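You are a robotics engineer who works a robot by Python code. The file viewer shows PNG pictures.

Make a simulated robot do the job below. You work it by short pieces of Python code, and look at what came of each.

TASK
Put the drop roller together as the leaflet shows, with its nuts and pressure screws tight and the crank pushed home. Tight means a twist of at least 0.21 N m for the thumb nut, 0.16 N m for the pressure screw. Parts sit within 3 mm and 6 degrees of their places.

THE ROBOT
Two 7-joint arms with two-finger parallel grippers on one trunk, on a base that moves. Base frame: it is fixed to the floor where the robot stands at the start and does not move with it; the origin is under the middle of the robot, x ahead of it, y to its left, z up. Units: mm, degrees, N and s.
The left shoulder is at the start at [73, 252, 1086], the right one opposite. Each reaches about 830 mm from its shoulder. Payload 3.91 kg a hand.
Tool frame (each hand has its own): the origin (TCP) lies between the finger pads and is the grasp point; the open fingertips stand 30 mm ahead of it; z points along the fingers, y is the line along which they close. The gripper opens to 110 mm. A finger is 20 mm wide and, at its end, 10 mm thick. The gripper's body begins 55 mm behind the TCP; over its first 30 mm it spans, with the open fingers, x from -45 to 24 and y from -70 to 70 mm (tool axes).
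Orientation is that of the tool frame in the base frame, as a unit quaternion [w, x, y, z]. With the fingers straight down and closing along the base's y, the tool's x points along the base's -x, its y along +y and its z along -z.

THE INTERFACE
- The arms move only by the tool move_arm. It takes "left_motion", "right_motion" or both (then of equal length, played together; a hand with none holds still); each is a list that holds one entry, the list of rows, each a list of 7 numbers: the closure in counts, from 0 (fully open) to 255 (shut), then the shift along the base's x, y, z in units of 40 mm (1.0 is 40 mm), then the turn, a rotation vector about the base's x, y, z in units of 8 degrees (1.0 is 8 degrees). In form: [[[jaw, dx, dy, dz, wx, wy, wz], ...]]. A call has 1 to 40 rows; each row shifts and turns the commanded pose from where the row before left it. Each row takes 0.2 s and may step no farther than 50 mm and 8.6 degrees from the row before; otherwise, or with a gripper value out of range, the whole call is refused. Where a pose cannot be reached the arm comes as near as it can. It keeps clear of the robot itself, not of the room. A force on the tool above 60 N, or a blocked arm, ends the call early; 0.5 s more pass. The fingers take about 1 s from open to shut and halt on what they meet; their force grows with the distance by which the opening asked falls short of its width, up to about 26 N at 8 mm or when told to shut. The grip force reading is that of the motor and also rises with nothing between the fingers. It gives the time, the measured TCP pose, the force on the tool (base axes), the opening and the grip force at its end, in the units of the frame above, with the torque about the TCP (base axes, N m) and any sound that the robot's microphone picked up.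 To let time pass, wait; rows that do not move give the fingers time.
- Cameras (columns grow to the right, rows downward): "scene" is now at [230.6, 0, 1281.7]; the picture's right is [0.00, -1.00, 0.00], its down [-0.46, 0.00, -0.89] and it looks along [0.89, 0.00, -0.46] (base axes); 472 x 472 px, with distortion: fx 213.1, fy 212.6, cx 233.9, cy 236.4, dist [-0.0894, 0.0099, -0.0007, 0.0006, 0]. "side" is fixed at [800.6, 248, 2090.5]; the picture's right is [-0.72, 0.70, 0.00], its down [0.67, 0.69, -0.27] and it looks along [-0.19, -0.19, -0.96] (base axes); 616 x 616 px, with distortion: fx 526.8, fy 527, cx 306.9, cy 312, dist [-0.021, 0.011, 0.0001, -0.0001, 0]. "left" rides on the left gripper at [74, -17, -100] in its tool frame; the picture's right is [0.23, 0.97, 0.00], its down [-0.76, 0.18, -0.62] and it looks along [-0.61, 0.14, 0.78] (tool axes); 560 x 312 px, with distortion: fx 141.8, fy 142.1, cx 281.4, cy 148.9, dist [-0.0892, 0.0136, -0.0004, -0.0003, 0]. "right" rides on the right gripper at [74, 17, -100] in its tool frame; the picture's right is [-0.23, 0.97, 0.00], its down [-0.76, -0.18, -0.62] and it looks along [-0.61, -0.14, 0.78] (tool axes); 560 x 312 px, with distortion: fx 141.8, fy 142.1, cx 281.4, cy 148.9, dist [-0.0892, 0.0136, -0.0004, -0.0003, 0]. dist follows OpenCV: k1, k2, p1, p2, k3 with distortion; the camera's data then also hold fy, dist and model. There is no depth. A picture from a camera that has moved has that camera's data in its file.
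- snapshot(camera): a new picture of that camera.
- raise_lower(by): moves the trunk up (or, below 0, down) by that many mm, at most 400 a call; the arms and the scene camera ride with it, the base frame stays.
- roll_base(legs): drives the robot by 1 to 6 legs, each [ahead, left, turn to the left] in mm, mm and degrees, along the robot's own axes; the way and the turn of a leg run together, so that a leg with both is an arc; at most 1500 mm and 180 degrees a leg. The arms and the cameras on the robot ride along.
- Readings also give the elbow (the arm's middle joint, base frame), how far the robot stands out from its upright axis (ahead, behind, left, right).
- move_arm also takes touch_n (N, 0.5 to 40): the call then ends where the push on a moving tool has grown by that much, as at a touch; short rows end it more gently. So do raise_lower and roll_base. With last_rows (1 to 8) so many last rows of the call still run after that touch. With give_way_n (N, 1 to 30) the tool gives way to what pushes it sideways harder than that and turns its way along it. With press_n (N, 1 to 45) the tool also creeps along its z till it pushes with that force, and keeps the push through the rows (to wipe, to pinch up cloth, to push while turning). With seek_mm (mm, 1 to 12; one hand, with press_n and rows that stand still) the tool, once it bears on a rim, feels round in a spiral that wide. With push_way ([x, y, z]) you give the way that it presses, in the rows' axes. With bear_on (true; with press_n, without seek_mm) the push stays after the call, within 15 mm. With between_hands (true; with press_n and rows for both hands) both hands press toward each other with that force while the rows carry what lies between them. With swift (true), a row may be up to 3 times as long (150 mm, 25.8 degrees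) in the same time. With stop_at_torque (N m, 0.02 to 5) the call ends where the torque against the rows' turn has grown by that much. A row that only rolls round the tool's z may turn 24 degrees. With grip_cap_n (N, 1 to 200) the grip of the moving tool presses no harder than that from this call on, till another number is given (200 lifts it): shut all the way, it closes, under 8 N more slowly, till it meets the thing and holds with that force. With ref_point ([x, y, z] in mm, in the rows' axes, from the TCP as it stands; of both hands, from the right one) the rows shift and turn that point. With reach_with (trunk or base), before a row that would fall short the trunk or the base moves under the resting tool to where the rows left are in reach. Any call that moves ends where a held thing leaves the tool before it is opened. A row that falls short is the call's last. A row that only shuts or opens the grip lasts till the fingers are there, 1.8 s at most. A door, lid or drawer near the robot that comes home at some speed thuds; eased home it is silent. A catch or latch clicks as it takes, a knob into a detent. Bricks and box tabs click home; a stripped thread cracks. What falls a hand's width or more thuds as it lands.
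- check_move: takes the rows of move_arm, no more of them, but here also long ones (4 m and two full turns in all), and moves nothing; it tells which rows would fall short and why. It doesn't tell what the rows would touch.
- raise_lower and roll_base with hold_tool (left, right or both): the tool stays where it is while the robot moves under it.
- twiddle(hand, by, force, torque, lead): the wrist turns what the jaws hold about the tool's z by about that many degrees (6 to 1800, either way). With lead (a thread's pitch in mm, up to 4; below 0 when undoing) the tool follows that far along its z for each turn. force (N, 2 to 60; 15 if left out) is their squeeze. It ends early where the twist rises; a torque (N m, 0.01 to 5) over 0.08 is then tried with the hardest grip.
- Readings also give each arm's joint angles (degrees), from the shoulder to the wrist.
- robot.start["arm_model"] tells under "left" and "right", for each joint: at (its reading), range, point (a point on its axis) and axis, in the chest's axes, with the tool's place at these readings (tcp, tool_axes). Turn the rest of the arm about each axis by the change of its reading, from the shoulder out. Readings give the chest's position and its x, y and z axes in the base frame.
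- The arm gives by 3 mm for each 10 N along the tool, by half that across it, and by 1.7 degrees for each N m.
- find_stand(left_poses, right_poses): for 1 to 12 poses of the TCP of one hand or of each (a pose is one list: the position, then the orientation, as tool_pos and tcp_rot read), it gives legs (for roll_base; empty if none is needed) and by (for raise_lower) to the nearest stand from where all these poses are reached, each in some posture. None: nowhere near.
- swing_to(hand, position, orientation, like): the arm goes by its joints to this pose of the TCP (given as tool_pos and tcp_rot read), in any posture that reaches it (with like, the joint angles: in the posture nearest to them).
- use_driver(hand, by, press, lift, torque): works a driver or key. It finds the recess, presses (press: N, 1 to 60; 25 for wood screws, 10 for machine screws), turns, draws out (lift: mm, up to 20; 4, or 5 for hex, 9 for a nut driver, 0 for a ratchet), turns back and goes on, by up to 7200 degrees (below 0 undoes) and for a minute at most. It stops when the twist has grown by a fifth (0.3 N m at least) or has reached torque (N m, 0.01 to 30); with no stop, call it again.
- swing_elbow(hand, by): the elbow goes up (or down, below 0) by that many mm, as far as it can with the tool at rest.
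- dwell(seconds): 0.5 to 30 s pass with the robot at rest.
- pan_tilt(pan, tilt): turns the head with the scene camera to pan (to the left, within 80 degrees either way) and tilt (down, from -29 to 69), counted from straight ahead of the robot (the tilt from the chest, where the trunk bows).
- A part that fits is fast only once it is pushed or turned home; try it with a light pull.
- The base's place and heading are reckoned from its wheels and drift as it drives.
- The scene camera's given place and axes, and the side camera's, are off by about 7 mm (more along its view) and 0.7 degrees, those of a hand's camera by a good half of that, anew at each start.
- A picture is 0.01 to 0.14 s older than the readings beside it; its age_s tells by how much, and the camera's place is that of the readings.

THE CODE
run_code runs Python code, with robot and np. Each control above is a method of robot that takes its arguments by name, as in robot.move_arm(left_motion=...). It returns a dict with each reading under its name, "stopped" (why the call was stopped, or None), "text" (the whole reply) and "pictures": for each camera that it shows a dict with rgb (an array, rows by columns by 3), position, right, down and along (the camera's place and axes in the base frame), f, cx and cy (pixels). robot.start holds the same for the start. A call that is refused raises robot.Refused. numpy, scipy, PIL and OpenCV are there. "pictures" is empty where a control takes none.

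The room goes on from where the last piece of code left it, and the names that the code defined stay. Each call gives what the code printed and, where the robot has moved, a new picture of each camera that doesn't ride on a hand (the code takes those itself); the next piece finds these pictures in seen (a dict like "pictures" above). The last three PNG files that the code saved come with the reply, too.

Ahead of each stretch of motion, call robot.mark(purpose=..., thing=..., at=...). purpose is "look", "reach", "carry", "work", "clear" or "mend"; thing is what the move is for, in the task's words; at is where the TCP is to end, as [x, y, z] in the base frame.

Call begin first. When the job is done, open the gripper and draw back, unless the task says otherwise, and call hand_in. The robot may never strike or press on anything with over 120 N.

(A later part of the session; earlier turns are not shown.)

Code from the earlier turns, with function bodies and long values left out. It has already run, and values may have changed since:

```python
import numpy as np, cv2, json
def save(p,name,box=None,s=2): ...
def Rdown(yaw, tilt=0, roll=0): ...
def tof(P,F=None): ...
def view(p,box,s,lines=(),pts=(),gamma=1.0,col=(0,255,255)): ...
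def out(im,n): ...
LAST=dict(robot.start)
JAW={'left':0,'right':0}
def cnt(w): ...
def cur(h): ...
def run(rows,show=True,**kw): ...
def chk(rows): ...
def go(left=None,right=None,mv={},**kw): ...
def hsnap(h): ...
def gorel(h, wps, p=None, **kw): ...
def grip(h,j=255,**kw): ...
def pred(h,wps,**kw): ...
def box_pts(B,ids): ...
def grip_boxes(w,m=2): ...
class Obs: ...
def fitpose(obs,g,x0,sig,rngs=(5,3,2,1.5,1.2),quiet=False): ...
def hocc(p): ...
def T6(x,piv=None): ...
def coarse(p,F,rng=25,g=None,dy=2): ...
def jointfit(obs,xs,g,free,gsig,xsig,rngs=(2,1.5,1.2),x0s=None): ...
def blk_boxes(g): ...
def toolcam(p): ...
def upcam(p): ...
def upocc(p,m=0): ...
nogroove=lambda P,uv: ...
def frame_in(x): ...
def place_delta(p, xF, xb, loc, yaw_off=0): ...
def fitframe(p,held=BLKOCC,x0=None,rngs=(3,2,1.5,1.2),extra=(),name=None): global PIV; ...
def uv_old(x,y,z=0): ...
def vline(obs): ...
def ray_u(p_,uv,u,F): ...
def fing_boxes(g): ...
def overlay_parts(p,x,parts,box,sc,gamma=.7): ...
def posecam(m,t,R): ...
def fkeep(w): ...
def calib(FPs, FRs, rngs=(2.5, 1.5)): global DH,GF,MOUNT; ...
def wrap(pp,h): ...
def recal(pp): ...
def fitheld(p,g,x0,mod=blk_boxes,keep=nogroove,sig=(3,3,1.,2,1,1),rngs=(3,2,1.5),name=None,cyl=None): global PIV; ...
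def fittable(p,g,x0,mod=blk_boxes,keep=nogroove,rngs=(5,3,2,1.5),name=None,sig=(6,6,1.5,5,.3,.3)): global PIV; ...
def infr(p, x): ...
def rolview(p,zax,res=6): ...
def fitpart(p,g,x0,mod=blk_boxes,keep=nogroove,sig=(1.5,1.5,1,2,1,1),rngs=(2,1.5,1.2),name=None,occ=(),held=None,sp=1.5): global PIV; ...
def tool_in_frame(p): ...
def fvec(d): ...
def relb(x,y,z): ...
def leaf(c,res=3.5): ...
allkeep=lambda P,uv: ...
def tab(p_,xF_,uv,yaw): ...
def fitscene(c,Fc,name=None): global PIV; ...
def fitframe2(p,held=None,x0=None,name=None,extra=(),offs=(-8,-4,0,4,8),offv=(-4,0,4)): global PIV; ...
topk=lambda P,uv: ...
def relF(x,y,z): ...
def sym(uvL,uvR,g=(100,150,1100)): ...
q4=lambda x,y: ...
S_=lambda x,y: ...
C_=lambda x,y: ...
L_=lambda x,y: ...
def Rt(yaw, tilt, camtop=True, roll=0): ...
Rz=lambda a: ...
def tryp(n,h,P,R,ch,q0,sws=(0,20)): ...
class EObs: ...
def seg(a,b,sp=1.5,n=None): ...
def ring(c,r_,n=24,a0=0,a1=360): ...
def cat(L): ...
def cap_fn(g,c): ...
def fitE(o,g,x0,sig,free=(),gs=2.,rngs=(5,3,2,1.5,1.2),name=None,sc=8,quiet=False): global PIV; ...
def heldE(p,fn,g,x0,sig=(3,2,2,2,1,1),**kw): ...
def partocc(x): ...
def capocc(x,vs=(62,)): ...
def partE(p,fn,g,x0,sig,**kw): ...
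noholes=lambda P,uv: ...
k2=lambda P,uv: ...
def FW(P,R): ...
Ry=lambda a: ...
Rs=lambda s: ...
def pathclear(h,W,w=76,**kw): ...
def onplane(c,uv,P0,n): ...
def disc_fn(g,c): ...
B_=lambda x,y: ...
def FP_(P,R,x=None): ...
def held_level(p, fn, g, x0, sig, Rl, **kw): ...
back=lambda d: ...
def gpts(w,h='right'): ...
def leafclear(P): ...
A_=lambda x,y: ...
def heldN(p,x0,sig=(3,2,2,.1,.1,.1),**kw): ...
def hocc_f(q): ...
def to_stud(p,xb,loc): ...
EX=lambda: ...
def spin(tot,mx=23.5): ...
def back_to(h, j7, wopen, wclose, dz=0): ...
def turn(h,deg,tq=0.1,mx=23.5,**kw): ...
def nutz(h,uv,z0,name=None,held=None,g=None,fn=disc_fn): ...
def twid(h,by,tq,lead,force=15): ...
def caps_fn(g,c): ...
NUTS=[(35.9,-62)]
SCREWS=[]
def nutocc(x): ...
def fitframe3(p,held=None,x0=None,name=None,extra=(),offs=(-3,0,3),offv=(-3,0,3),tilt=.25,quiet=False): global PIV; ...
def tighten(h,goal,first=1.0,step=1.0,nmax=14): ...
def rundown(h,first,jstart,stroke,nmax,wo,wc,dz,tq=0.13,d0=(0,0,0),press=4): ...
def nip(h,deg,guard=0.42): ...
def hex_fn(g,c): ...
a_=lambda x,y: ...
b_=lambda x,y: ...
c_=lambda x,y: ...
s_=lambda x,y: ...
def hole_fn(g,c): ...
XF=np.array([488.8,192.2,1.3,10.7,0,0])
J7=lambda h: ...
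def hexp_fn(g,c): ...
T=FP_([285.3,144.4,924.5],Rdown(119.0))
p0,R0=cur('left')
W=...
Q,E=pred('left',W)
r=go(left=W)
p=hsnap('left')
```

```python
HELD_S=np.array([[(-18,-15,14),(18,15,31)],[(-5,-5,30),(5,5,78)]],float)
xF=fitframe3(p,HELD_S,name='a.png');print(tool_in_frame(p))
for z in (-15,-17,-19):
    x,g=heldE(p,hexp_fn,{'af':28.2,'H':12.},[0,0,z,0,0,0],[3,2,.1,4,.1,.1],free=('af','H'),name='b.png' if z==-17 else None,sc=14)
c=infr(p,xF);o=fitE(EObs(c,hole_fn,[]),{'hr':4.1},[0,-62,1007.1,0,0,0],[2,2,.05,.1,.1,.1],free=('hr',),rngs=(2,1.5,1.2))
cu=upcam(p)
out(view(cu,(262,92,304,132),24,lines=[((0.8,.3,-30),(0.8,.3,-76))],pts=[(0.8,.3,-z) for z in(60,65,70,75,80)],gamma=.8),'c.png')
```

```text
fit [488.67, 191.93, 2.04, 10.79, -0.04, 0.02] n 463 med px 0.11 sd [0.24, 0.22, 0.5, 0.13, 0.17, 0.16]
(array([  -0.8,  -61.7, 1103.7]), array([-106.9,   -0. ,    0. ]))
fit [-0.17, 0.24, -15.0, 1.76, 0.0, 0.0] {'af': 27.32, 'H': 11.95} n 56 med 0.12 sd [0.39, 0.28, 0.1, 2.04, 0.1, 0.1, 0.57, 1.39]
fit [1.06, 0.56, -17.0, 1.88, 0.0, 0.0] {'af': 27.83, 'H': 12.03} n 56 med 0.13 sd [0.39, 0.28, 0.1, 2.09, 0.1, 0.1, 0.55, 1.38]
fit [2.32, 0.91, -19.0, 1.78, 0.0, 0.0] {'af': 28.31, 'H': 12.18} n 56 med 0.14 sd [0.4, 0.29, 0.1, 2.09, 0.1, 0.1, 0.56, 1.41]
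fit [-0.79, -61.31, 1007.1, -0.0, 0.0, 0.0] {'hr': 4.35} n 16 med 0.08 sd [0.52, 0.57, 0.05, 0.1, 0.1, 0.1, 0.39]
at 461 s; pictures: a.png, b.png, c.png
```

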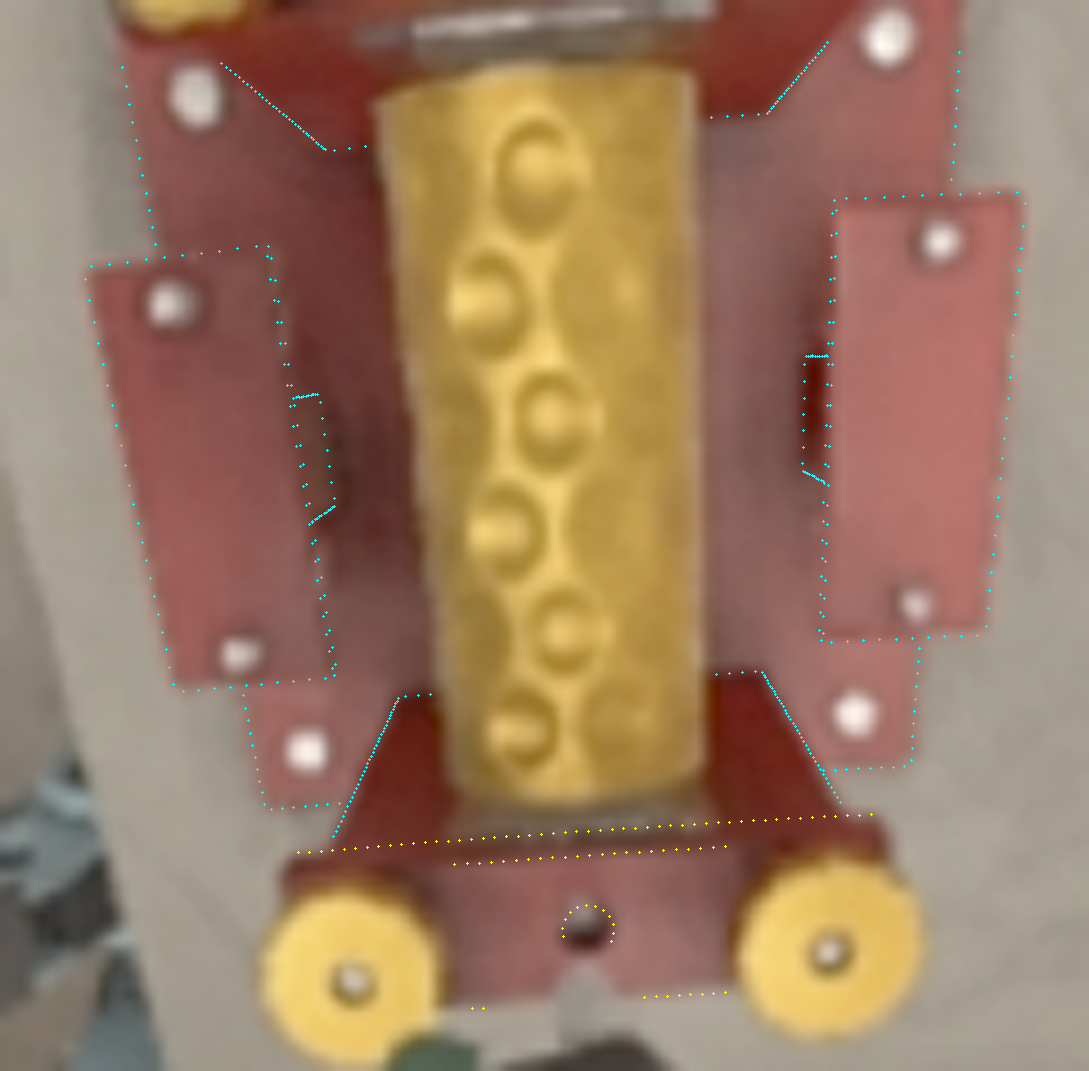

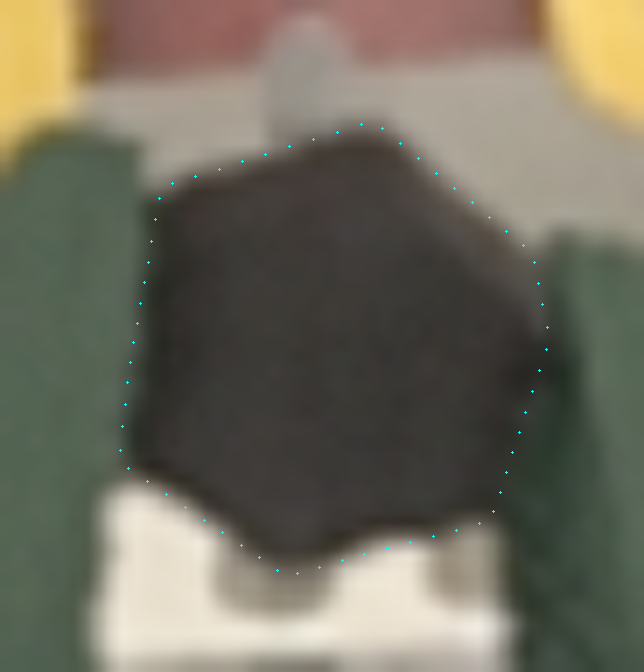

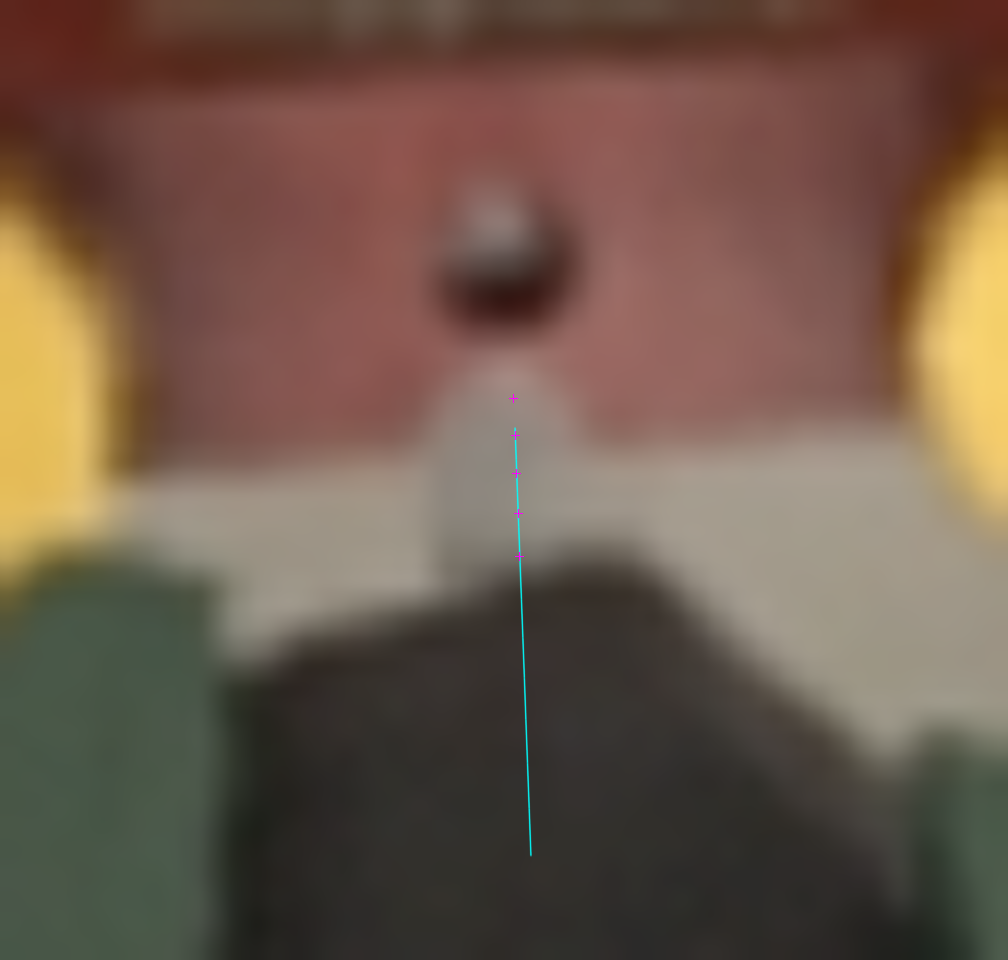

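```python
d=to_stud(p,np.array([0.3,-0.1,0]),[-0.3,-61.9,1103.7]);d[2]=0;print(d)
p0,R0=cur('left')
robot.mark(purpose='carry',thing='pressure screw',at=(p0+d+[0,0,-22]).round().tolist())
rows=[[255,*((d+[0,0,-5])/40),0,0,0],[255,0,0,-6/40,0,0,0],[255,0,0,-4/40,0,0,0]]+[[255,0,0,-2.5/40,0,0,0]]*8
r=run({'left':rows},touch_n=5)
p=hsnap('left');ps4=p;save(p,'b.png',(220,60,360,170),8)
xF=fitframe3(p,HELD_S,offs=(0,),offv=(0,));print(tool_in_frame(p))
```

```text
[0.6 0.2 0. ]
t 463.0 stopped: stopped in row 10 (left hand): the force on the tool changed by as much as was asked; the commanded pose now lies on the row's line, as far along as the tool got
  left pos [ 501.5  131.2 1081.1] uvz [   1.2  -62.3 1081.1] yaw,roll,tilt [-96.3   0.1  -0.1] F [0.1, 0.1, -1.4] T [0.02, 0.01, 0.02] w 28.2 25.7
    q [78.6, 78.4, -64.3, 140.0, -88.2, 96.8, 149.2] elbow uvz [ -98.9  226.8 1233.4]
   {"left joints allow a turn about the tool's z of": [320.0, -20.0], 'stops so far': 1, 'stopped in row 10 (left hand)': "the force on the tool changed by as much as was asked; the commanded pose now lies on the row's line, as far along as the tool got"}
fit [488.59, 191.97, 1.84, 10.75, -0.07, 0.04] n 447 med px 0.12 sd [0.25, 0.21, 0.42, 0.11, 0.18, 0.16]
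(array([   0.7,  -61.9, 1078.5]), array([-107. ,    0.1,    0. ]))
at 463 s; pictures: scene, side, b.png
```

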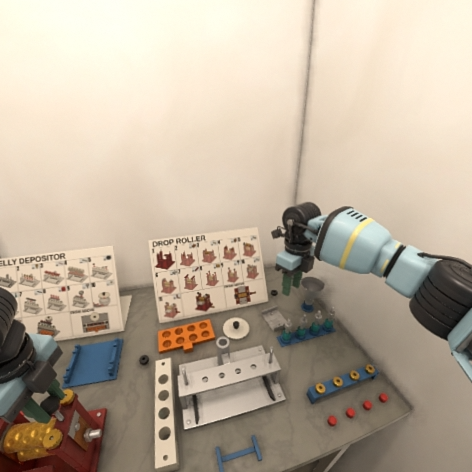

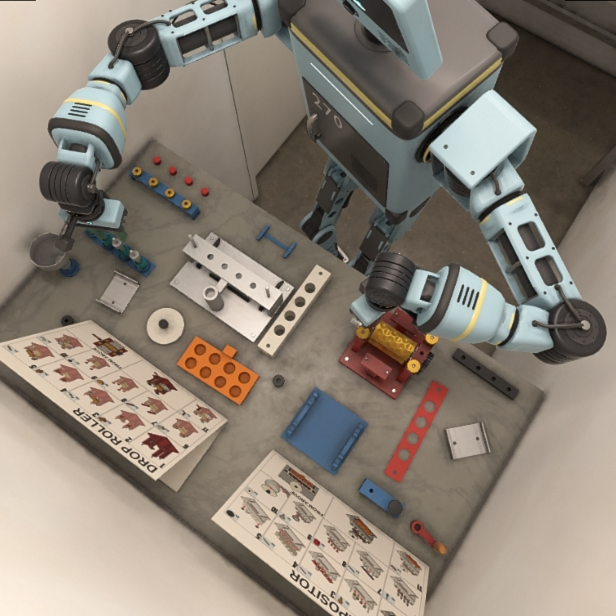

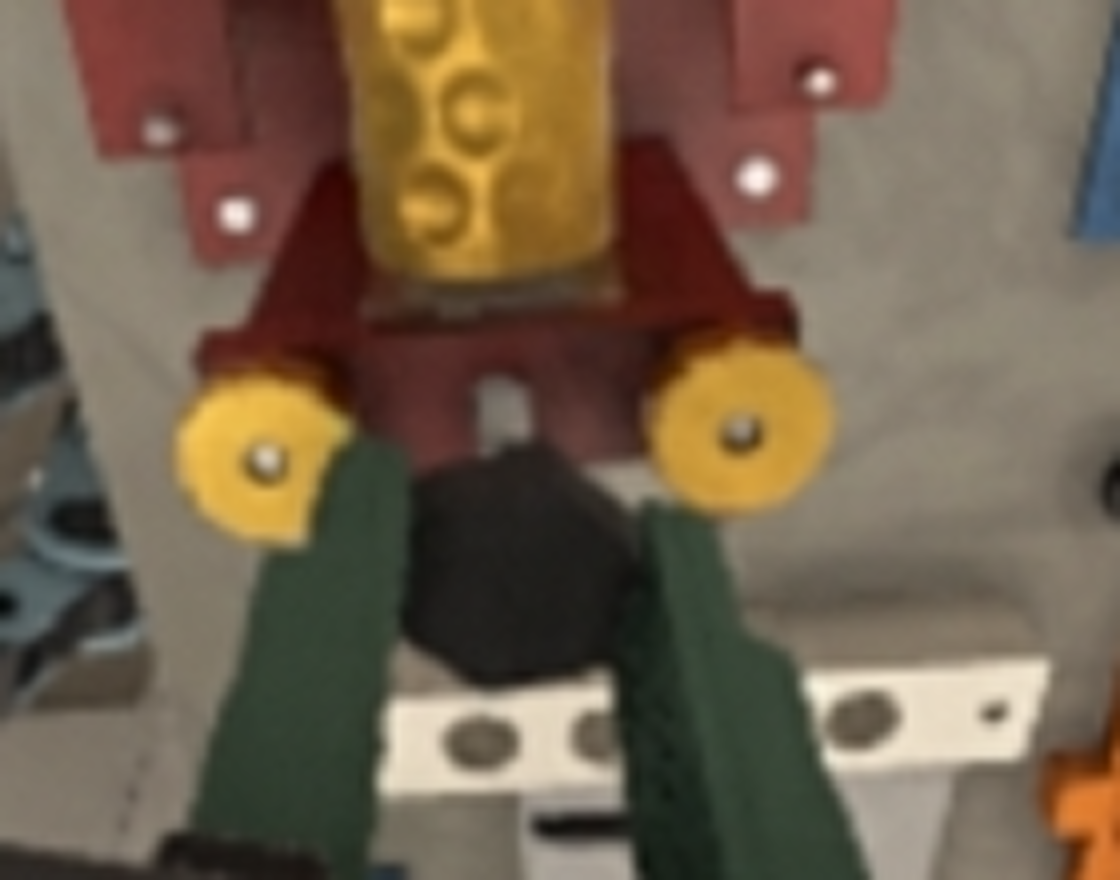

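```python
robot.mark(purpose='work',thing='pressure screw',at=cur('left')[0].round().tolist())
j0=J7('left');print(j0)
tot=rundown('left',300,j0,300,0,40,25.7,-1.0)
p=hsnap('left');save(p,'b.png',(220,60,360,170),8)
xF=fitframe3(p,HELD_S,offs=(0,),offv=(0,));print(tool_in_frame(p))
x,g=heldE(p,hexp_fn,{'af':27.6,'H':12.},[0,0,-16,0,0,0],[3,2,3,4,.1,.1],name='a.png',sc=14)
```

```text
-149.2
t 467.3 stopped: None
  left pos [ 500.7  132.  1072.7] uvz [   0.5  -61.4 1072.7] yaw,roll,tilt [-36.6   0.   -0. ] F [-3.2, -3.3, 1.8] T [-0.04, 0.08, 0.05] w 28.2 26.1
    q [68.8, 77.6, -55.7, 140.2, -90.4, 97.9, -151.0] elbow uvz [ -98.3  226.8 1220. ]
   {"left joints allow a turn about the tool's z of": [20.0, -320.0], 'stops so far': 1}
total 300.2
fit [488.64, 193.41, 1.54, 10.56, 0.25, -0.77] n 428 med px 0.12 sd [0.21, 0.23, 0.46, 0.13, 0.16, 0.21]
(array([  -0.7,  -64.1, 1069.1]), array([-47.1,   0.4,   0.9]))
fit [0.08, 0.37, -15.37, 2.45, 0.0, -0.0] {} n 59 med 0.19 sd [0.91, 0.32, 1.43, 2.49, 0.1, 0.1]
at 467 s; pictures: scene, side, b.png, a.png
```

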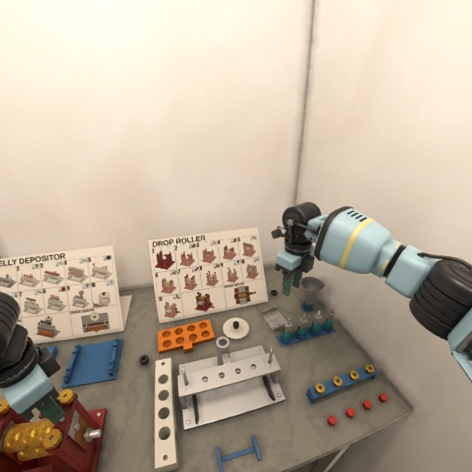

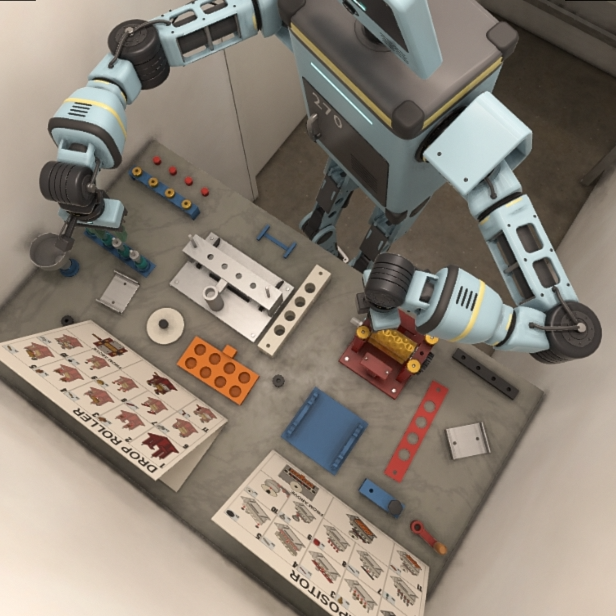

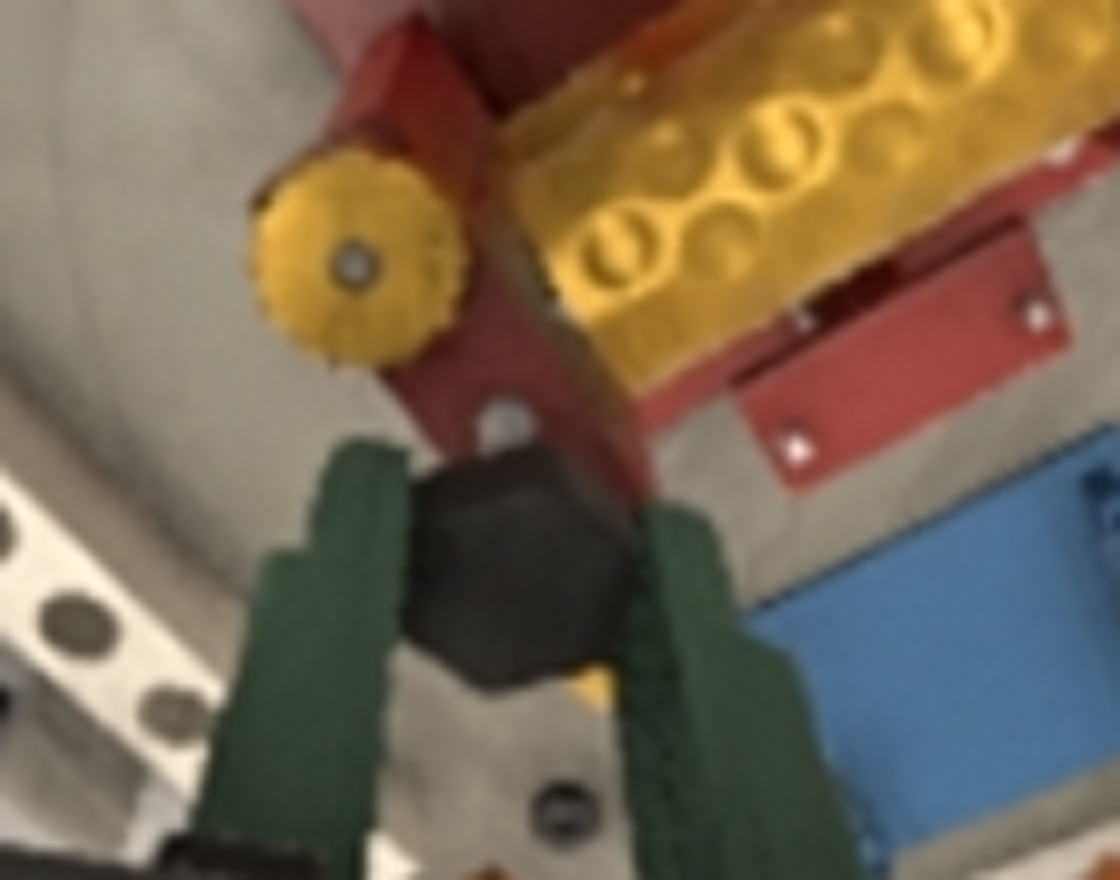

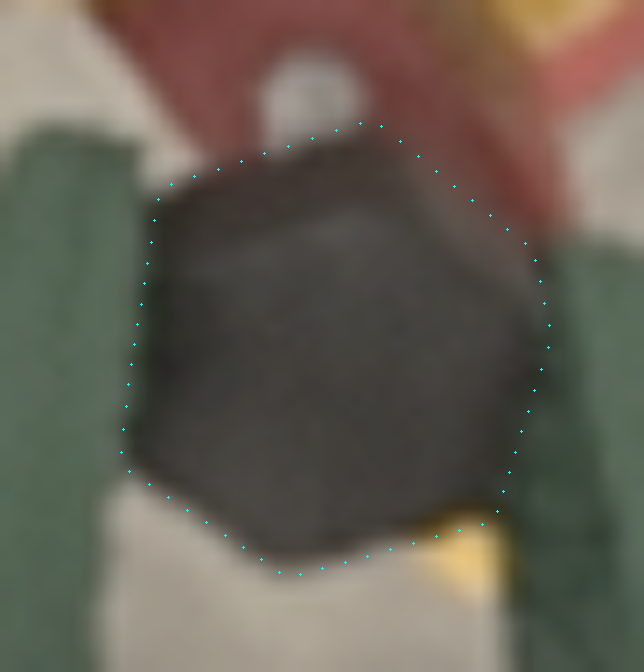

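```python
def back_to2(h,j7,wopen,wclose,d=(0,0,0)):
    jo=cnt(wopen);rows=[]
    if JAW[h]>jo: rows+=[[jo,0,0,0,0,0,0]]
    a=spin(J7(h)-j7);n=len(a);rows+=[[jo,*(np.array(d)/40/n),0,0,b/8] for b in a]+[[cnt(wclose),0,0,0,0,0,0]]
    t=chk({h:rows})
    if 'every row' not in t: print('NOT RUN',t);return None
    return run({h:rows},show=False)
for k in range(2):
    r=back_to2('left',J7('left')-300,40,25.7,d=(-.4,-.4,0) if k==0 else (0,0,-1))
    print('w',r['left_gripper_width'],r['left_grip_force'],r['left_wrist_force'],r['left_torque'])
    a0=J7('left');r=turn('left',300,tq=0.09);tot+=J7('left')-a0
    p=hsnap('left');x,g=heldE(p,hexp_fn,{'af':27.6,'H':12.},[0,0,-16,0,0,0],[.7,2,3,4,.1,.1],name='a.png',sc=14)
    if r['stopped']: break
print(tot);save(p,'b.png',(220,60,360,170),8)
```

```text
w 28.9 10.2 [-2.8, 0.1, -0.8] [0.04, 0.03, -0.03]
t 475.2 turned 300 j7 151.2 j6 98.0 z 1069.8 F [-5.0, -2.0, -0.4] T [0.02, 0.05, 0.04] w 28.9 10.3 el [-102.  225. 1218.] None {}
fit [0.16, -0.05, -13.3, 3.09, 0.0, -0.0] {} n 60 med 0.17 sd [0.63, 0.32, 1.0, 2.4, 0.1, 0.1]
w 28.7 8.1 [-3.7, 1.7, -0.2] [-0.01, 0.0, 0.02]
t 482.9 turned 300 j7 151.0 j6 98.7 z 1067.8 F [-6.6, 0.3, -0.4] T [0.01, 0.14, 0.02] w 28.7 8.2 el [ -99.  229. 1214.] None {}
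fit [0.93, 0.2, -13.34, 3.1, 0.0, -0.0] {} n 59 med 0.18 sd [0.9, 0.33, 1.37, 2.34, 0.1, 0.1]
900.6
at 483 s; pictures: scene, side, a.png, b.png
```

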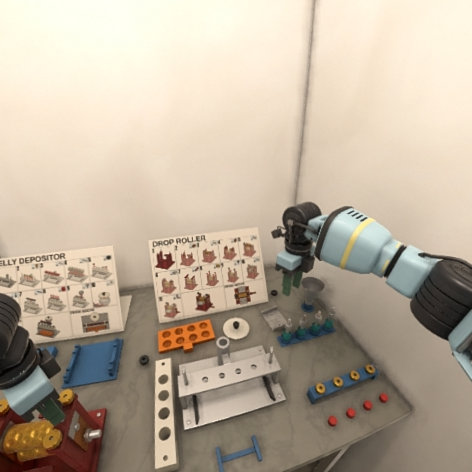

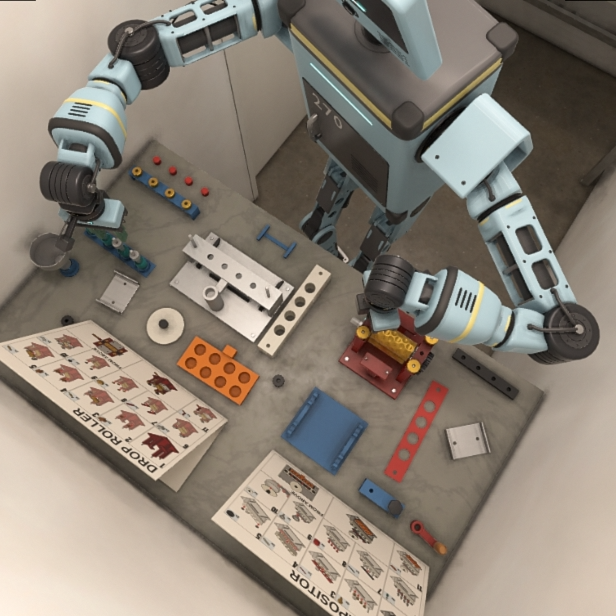

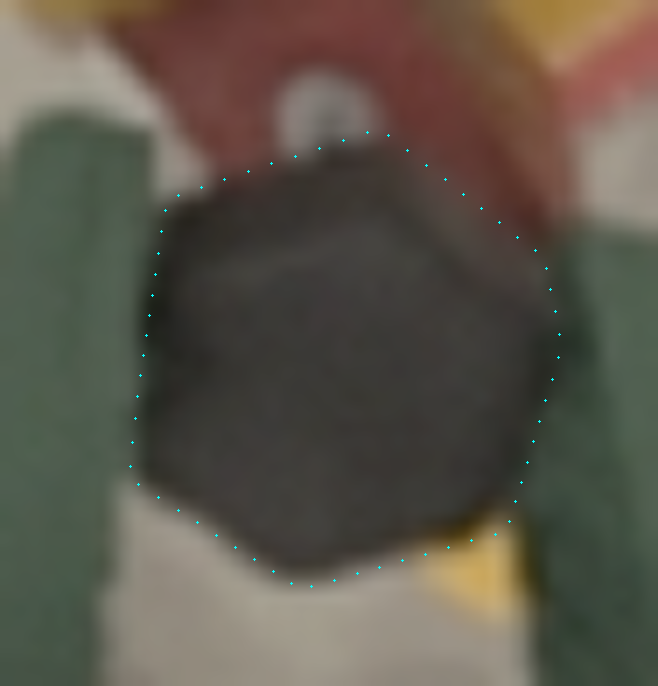

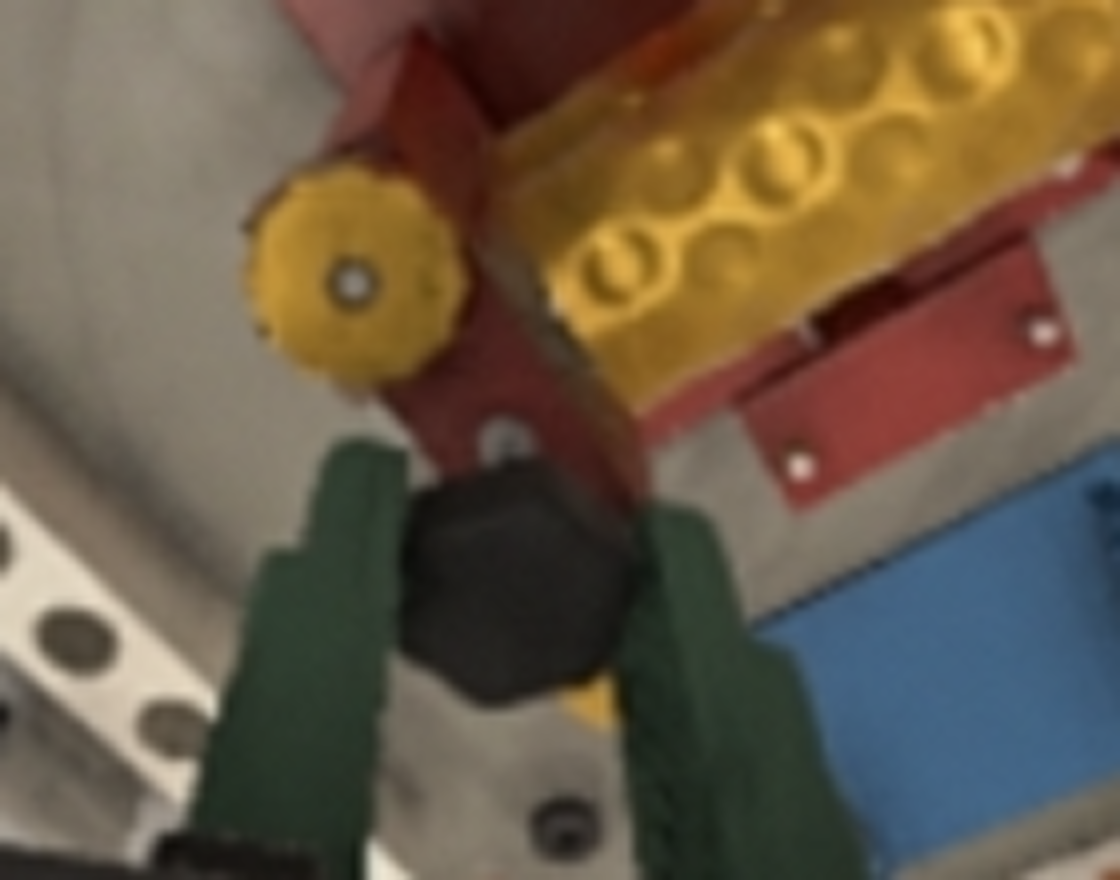

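```python
for k in range(3):
    F=np.array(LAST['left_wrist_force']);d=np.r_[np.clip(F[:2]*.13,-1,1),-1.0]
    r=back_to2('left',J7('left')-300,40,25.7,d=d)
    print('w',r['left_gripper_width'],r['left_grip_force'],r['left_wrist_force'],r['left_torque'])
    a0=J7('left');r=turn('left',300,tq=0.09);tot+=J7('left')-a0
    p=hsnap('left');x,g=heldE(p,hexp_fn,{'af':27.6,'H':12.},[0,0,-14,0,0,0],[.7,2,3,4,.1,.1],name='a.png',sc=14)
    if r['stopped']: break
print(tot);save(p,'b.png',(220,60,360,170),8)
```

```text
w 28.7 8.2 [-0.8, 0.2, 0.0] [0.0, 0.0, 0.0]
t 492.4 turned 300 j7 151.0 j6 98.7 z 1066.3 F [-0.3, -1.1, -2.7] T [0.0, -0.04, 0.0] w 28.7 7.4 el [ -98.  226. 1212.] None {}
fit [0.21, 0.12, -12.65, 1.49, 0.0, -0.0] {} n 58 med 0.17 sd [0.68, 0.32, 1.06, 2.37, 0.1, 0.1]
w 28.7 7.6 [0.6, 0.9, 3.3] [-0.02, 0.03, 0.0]
t 501.4 turned 300 j7 150.9 j6 98.9 z 1066.5 F [-0.2, -0.4, 0.1] T [-0.03, 0.03, 0.08] w 28.7 8.1 el [ -99.  229. 1210.] None {}
fit [0.11, 0.11, -13.54, 2.61, 0.0, -0.0] {} n 61 med 0.18 sd [0.57, 0.3, 0.9, 2.38, 0.1, 0.1]
w 28.7 8.2 [0.0, -0.9, 0.0] [0.01, 0.02, 0.01]
t 506.8 turned 6 j7 -143.2 j6 98.1 z 1065.0 F [0.6, 0.2, 1.5] T [0.0, -0.04, -0.04] w 28.9 10.7 el [-102.  226. 1213.] stopped in row 2 (left hand): the torque grew by the amount asked; the commanded pose is now the measured one {}
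fit [0.24, 0.17, -11.73, 7.24, 0.0, -0.0] {} n 55 med 0.1 sd [0.77, 0.24, 1.18, 2.1, 0.1, 0.1]
1507.4
at 507 s; pictures: scene, side, a.png, b.png
```

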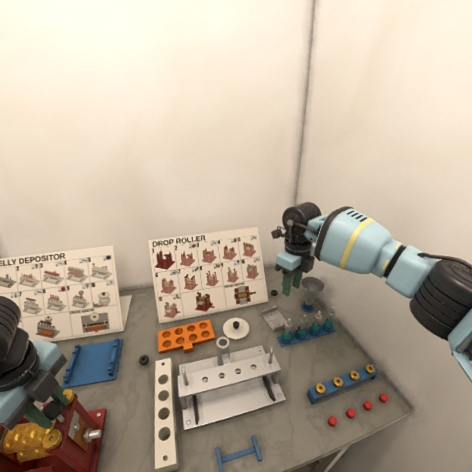

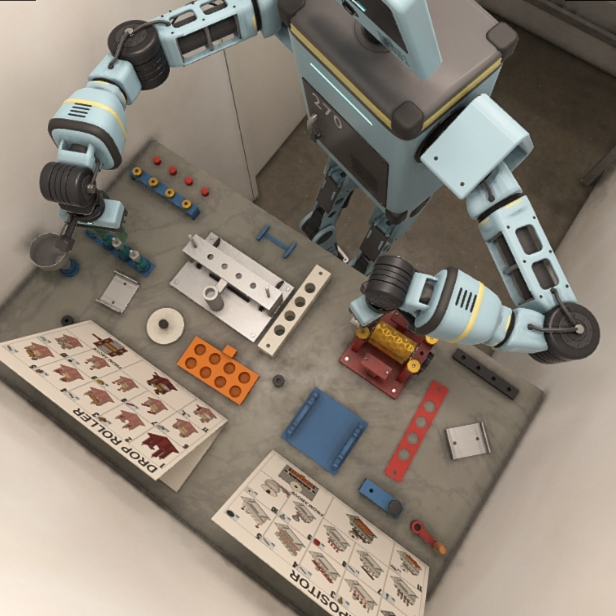

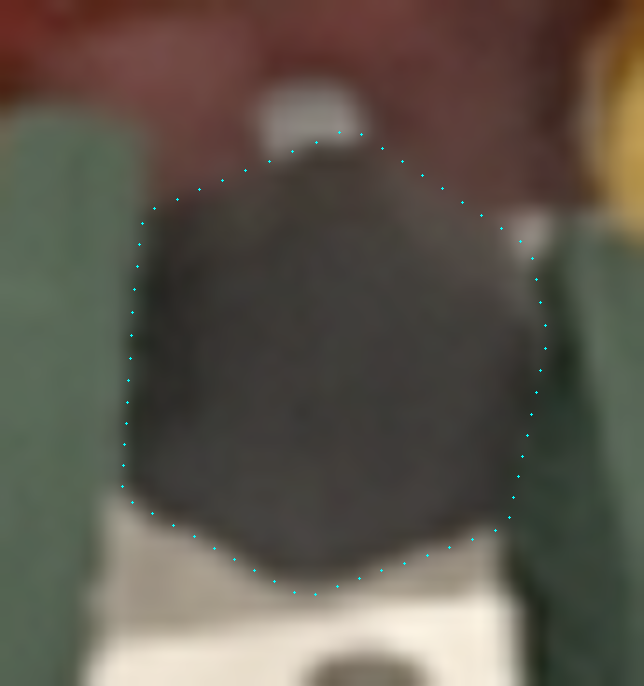

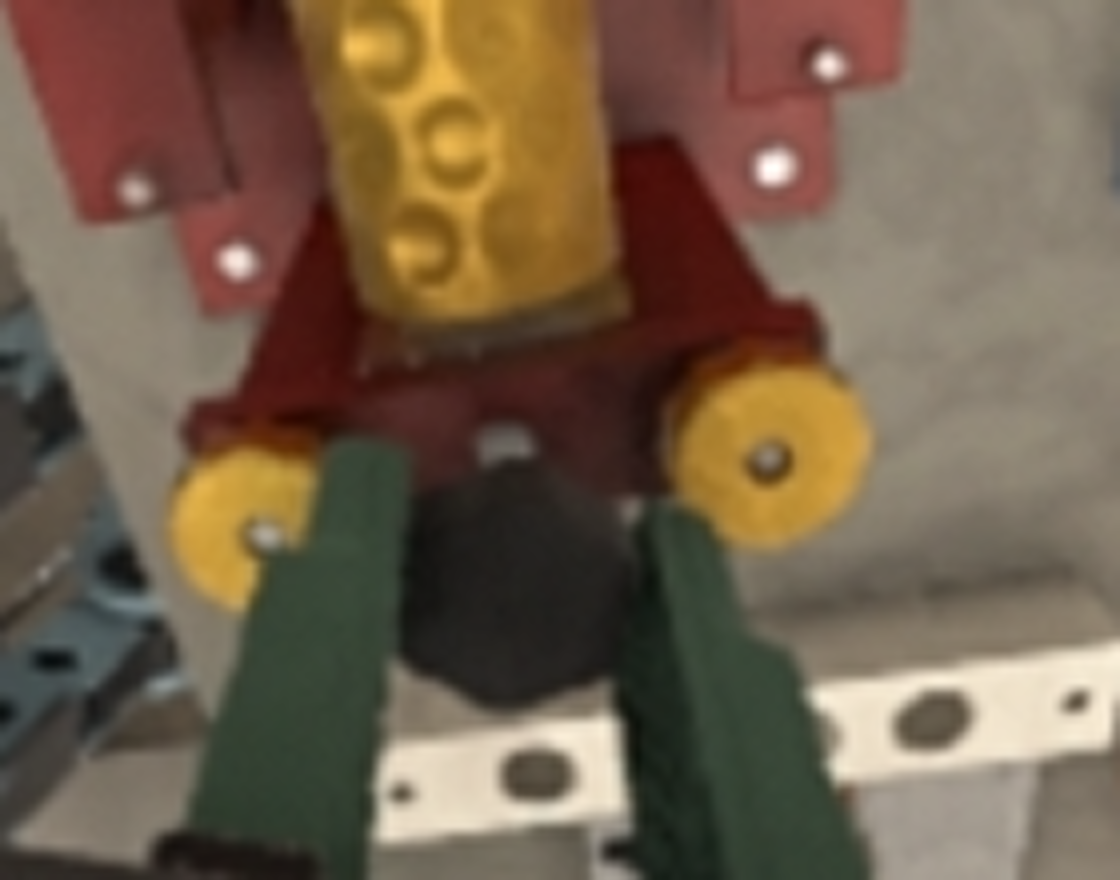

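```python
r=nip('left',14,guard=0.3)
p=hsnap('left');x,g=heldE(p,hexp_fn,{'af':27.6,'H':12.},[0,0,-13,3,0,0],[.7,2,3,4,.1,.1])
```

```text
508.6 [-0.02, 0.0, 0.18] [-0.4, -1.1, 1.1] -129.8 28.5 None []
fit [0.63, 0.27, -12.34, 5.91, -0.0, -0.0] {} n 56 med 0.13 sd [0.79, 0.25, 1.24, 2.06, 0.1, 0.1]
at 509 s; pictures: scene, side
```

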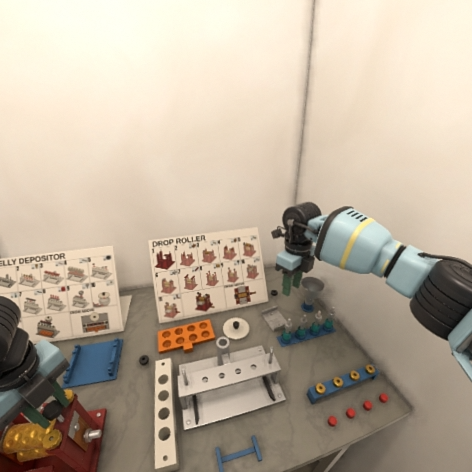

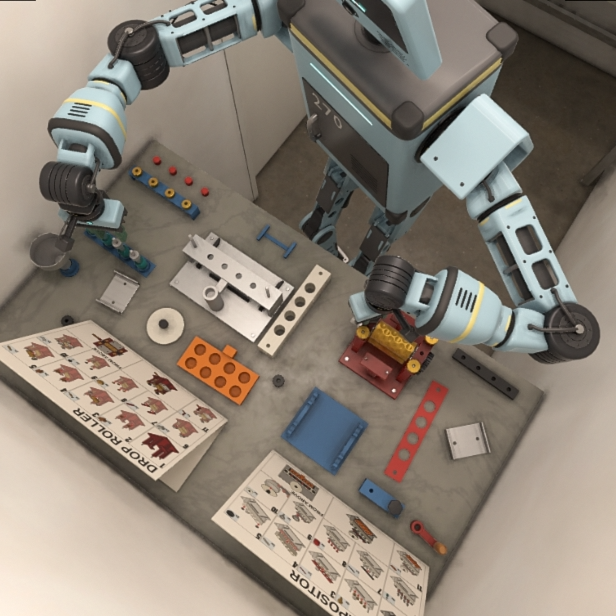

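```python
r=nip('left',9,guard=0.2)
p=hsnap('left');x,g=heldE(p,hexp_fn,{'af':27.6,'H':12.},[0,0,-13,3,0,0],[.7,2,3,4,.1,.1])
```

```text
510.3 [0.02, 0.0, 0.27] [-0.8, -1.1, 0.2] -121.0 28.5 None []
fit [0.86, 0.28, -12.47, 7.12, -0.0, -0.0] {} n 55 med 0.16 sd [0.83, 0.24, 1.25, 2.13, 0.1, 0.1]
at 510 s; pictures: scene, side
```

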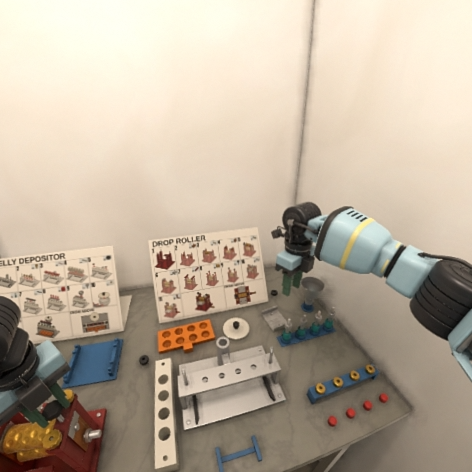

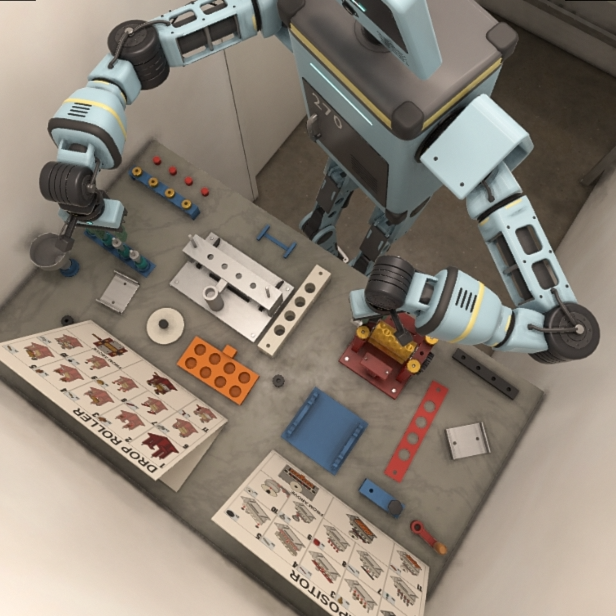

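```python
SCREWS.append(-62)
def nutocc(x):
    t,R=frame_in(x);B=[((a-14.5,b-14.5,1008),(a+14.5,b+14.5,1024)) for a,b in NUTS]+[((-17,b-17,1038),(17,b+17,1054)) for b in SCREWS]+[((-5,b-5,1008),(5,b+5,1038)) for b in SCREWS]
    return [(t,R,np.array(B,float))]
p0,R0=cur('left')
robot.mark(purpose='clear',thing='pressure screw',at=(p0+[0,0,40]).round().tolist())
r=grip('left',cnt(40),show=False)
W=[(p0+[0,0,50],R0),FP_([110,45,1105],Rdown(230)),FP_([270,185,1010],Rdown(239)),FP_([284.6,198.4,956],Rdown(239.5))]
Q,E=pred('left',W);print(pathclear('left',W,40))
robot.mark(purpose='reach',thing='pressure screw',at=W[-1][0].round().tolist())
r=go(left=W)
p=hsnap('left');ps5=p;save(p,'b.png',None,2);print(tof(p['tp']));p['xF']=XF.copy()
for z in (906.5,910):
    x,g=partE(p,hexp_fn,{'af':27.6,'H':12.},[284.6,198.4,z,0,0,0],[4,4,.1,5,.1,.1],free=('af','H'),name='a.png',sc=16)
```

```text
left elbow v range 143.0 241.0 z min 1175.0 end [ -17.8  142.6 1175. ] q end [  72.2   55.5  -54.    39.1 -109.6   86.7   54.3] margin [98. 65. 93.  4. 54. 11. 51.]
[ 56.8 359.6]
t 514.1 stopped: None
  left pos [730.4 439.4 957.2] uvz [283.3 198.  957.2] yaw,roll,tilt [-110.    -0.2    0. ] F [0.9, -0.1, -0.1] T [0.0, 0.01, 0.0] w 40.0 0.0
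    q [71.5, 57.1, -50.5, 43.0, -110.9, 88.6, 55.7] elbow uvz [ -18.2  149.9 1166.5]
   {"left joints allow a turn about the tool's z of": [230.0, -120.0], 'stops so far': 1}
[281.9 196.7 956.8]
fit [284.2, 195.11, 906.5, -0.33, 0.0, 0.0] {'af': 28.2, 'H': 12.26} n 58 med 0.11 sd [0.27, 0.39, 0.1, 2.29, 0.1, 0.1, 0.5, 1.58]
fit [284.6, 196.83, 910.0, -0.26, 0.0, 0.0] {'af': 27.53, 'H': 12.14} n 58 med 0.12 sd [0.26, 0.37, 0.1, 2.25, 0.1, 0.1, 0.46, 1.48]
at 514 s; pictures: scene, side, b.png, a.png
```

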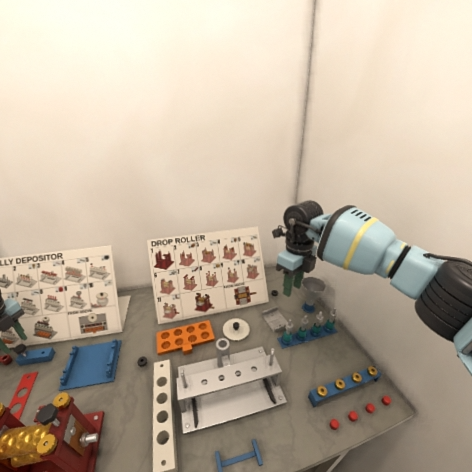

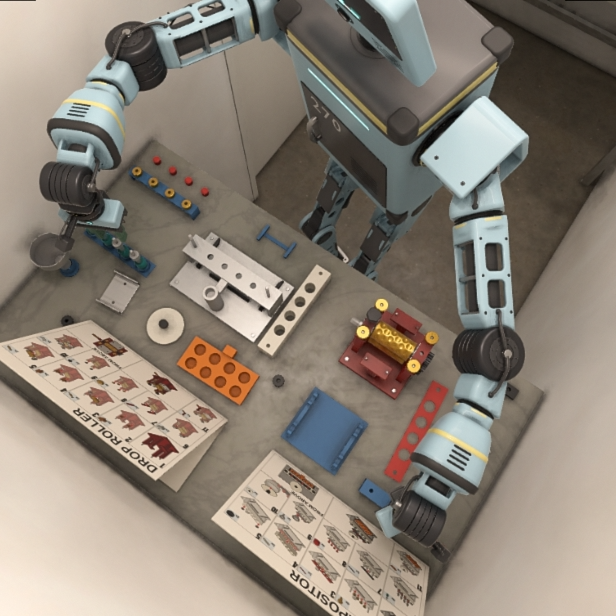

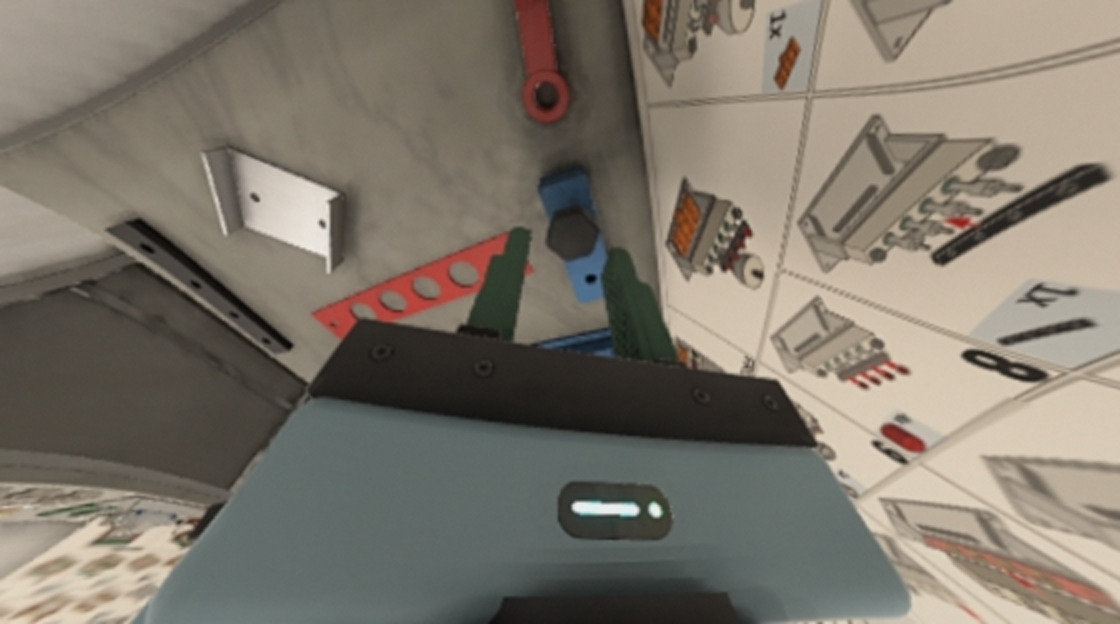

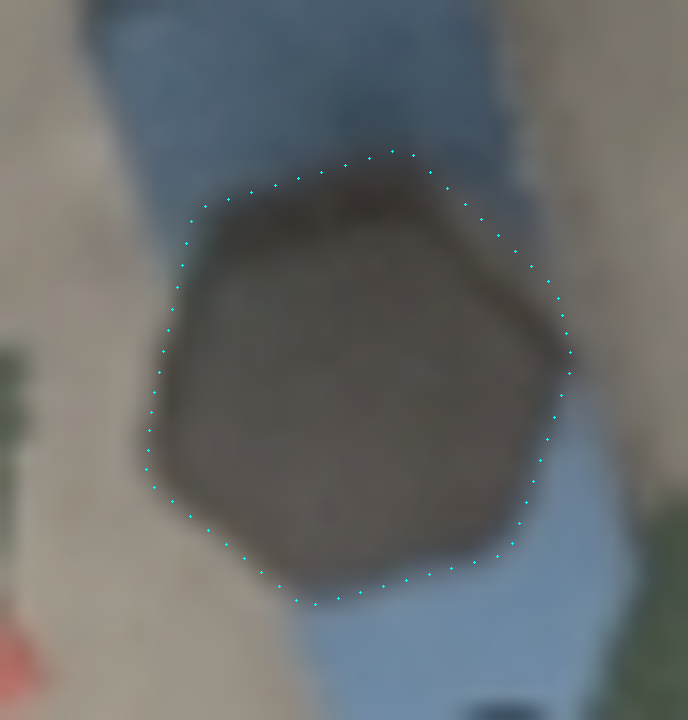

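```python
T=FP_([284.55,196.6,924.5],Rdown(240))
robot.mark(purpose='reach',thing='pressure screw',at=T[0].round().tolist())
r=gorel('left',[T+(cnt(38),)],p,step=16,mv=dict(touch_n=10))
if not r['stopped']:
    r=grip('left',255)
p=hsnap('left');ps6=p;save(p,'a.png',(200,20,380,180),6);print(tof(p['tp']))
x,g=heldE(p,hexp_fn,{'af':27.6,'H':12.},[0,0,-15,0,0,0],[2,2,3,4,.1,.1])
p0,R0=cur('left')
W=[(p0+[0,0,80],R0),FP_([225,170,1080],Rdown(250)),FP_([110,110,1125],Rdown(267)),FP_([25,72,1122],Rdown(278)),FP_([0,62,1102],Rdown(280))]
Q,E=pred('left',W);print(pathclear('left',W,30));print(E.round()[-8:])
```

```text
t 516.2 stopped: None
  left pos [734.3 439.1 924.9] uvz [287.1 197.  924.9] yaw,roll,tilt [-109.4    0.1   -0.1] F [-0.3, 0.9, 0.0] T [0.0, 0.02, -0.02] w 38.0 0.1
    q [70.1, 54.5, -50.9, 38.2, -111.0, 84.4, 54.1] elbow uvz [ -13.9  138.3 1154.6]
   {"left joints allow a turn about the tool's z of": [220.0, -120.0], 'stops so far': 1}
t 516.8 stopped: None
  left pos [734.2 439.1 924.9] uvz [287.  197.  924.9] yaw,roll,tilt [-109.5    0.2   -0.1] F [0.0, -0.2, 0.0] T [-0.02, -0.02, 0.02] w 28.4 26.1
    q [70.1, 54.6, -50.8, 38.2, -111.0, 84.4, 54.1] elbow uvz [ -13.9  138.3 1154.6]
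   {'left_mean force': [-0.04, 0.1, 0.46], 'right_mean force': [-0.17, -0.12, -0.04], "left joints allow a turn about the tool's z of": [220.0, -120.0], 'stops so far': 1}
[284.7 198.1 925.8]
fit [0.19, 0.25, -15.51, 1.18, 0.0, 0.0] {} n 55 med 0.21 sd [1.01, 0.37, 1.43, 2.71, 0.1, 0.1]
left elbow v range 147.0 269.0 z min 1161.0 end [-228.3  269.5 1305. ] q end [ 65.  106.7 -50.1 135.9 -79.4  86.8 147.8] margin [96. 40. 96.  8. 53. 12. 24.]
[ 51.9 369.7]
[[ -94.  227. 1215.]
 [-118.  241. 1228.]
 [-140.  251. 1244.]
 [-162.  260. 1260.]
 [-186.  265. 1277.]
 [-209.  269. 1293.]
 [-223.  269. 1302.]
 [-228.  269. 1305.]]
at 517 s; pictures: scene, side, a.png
```

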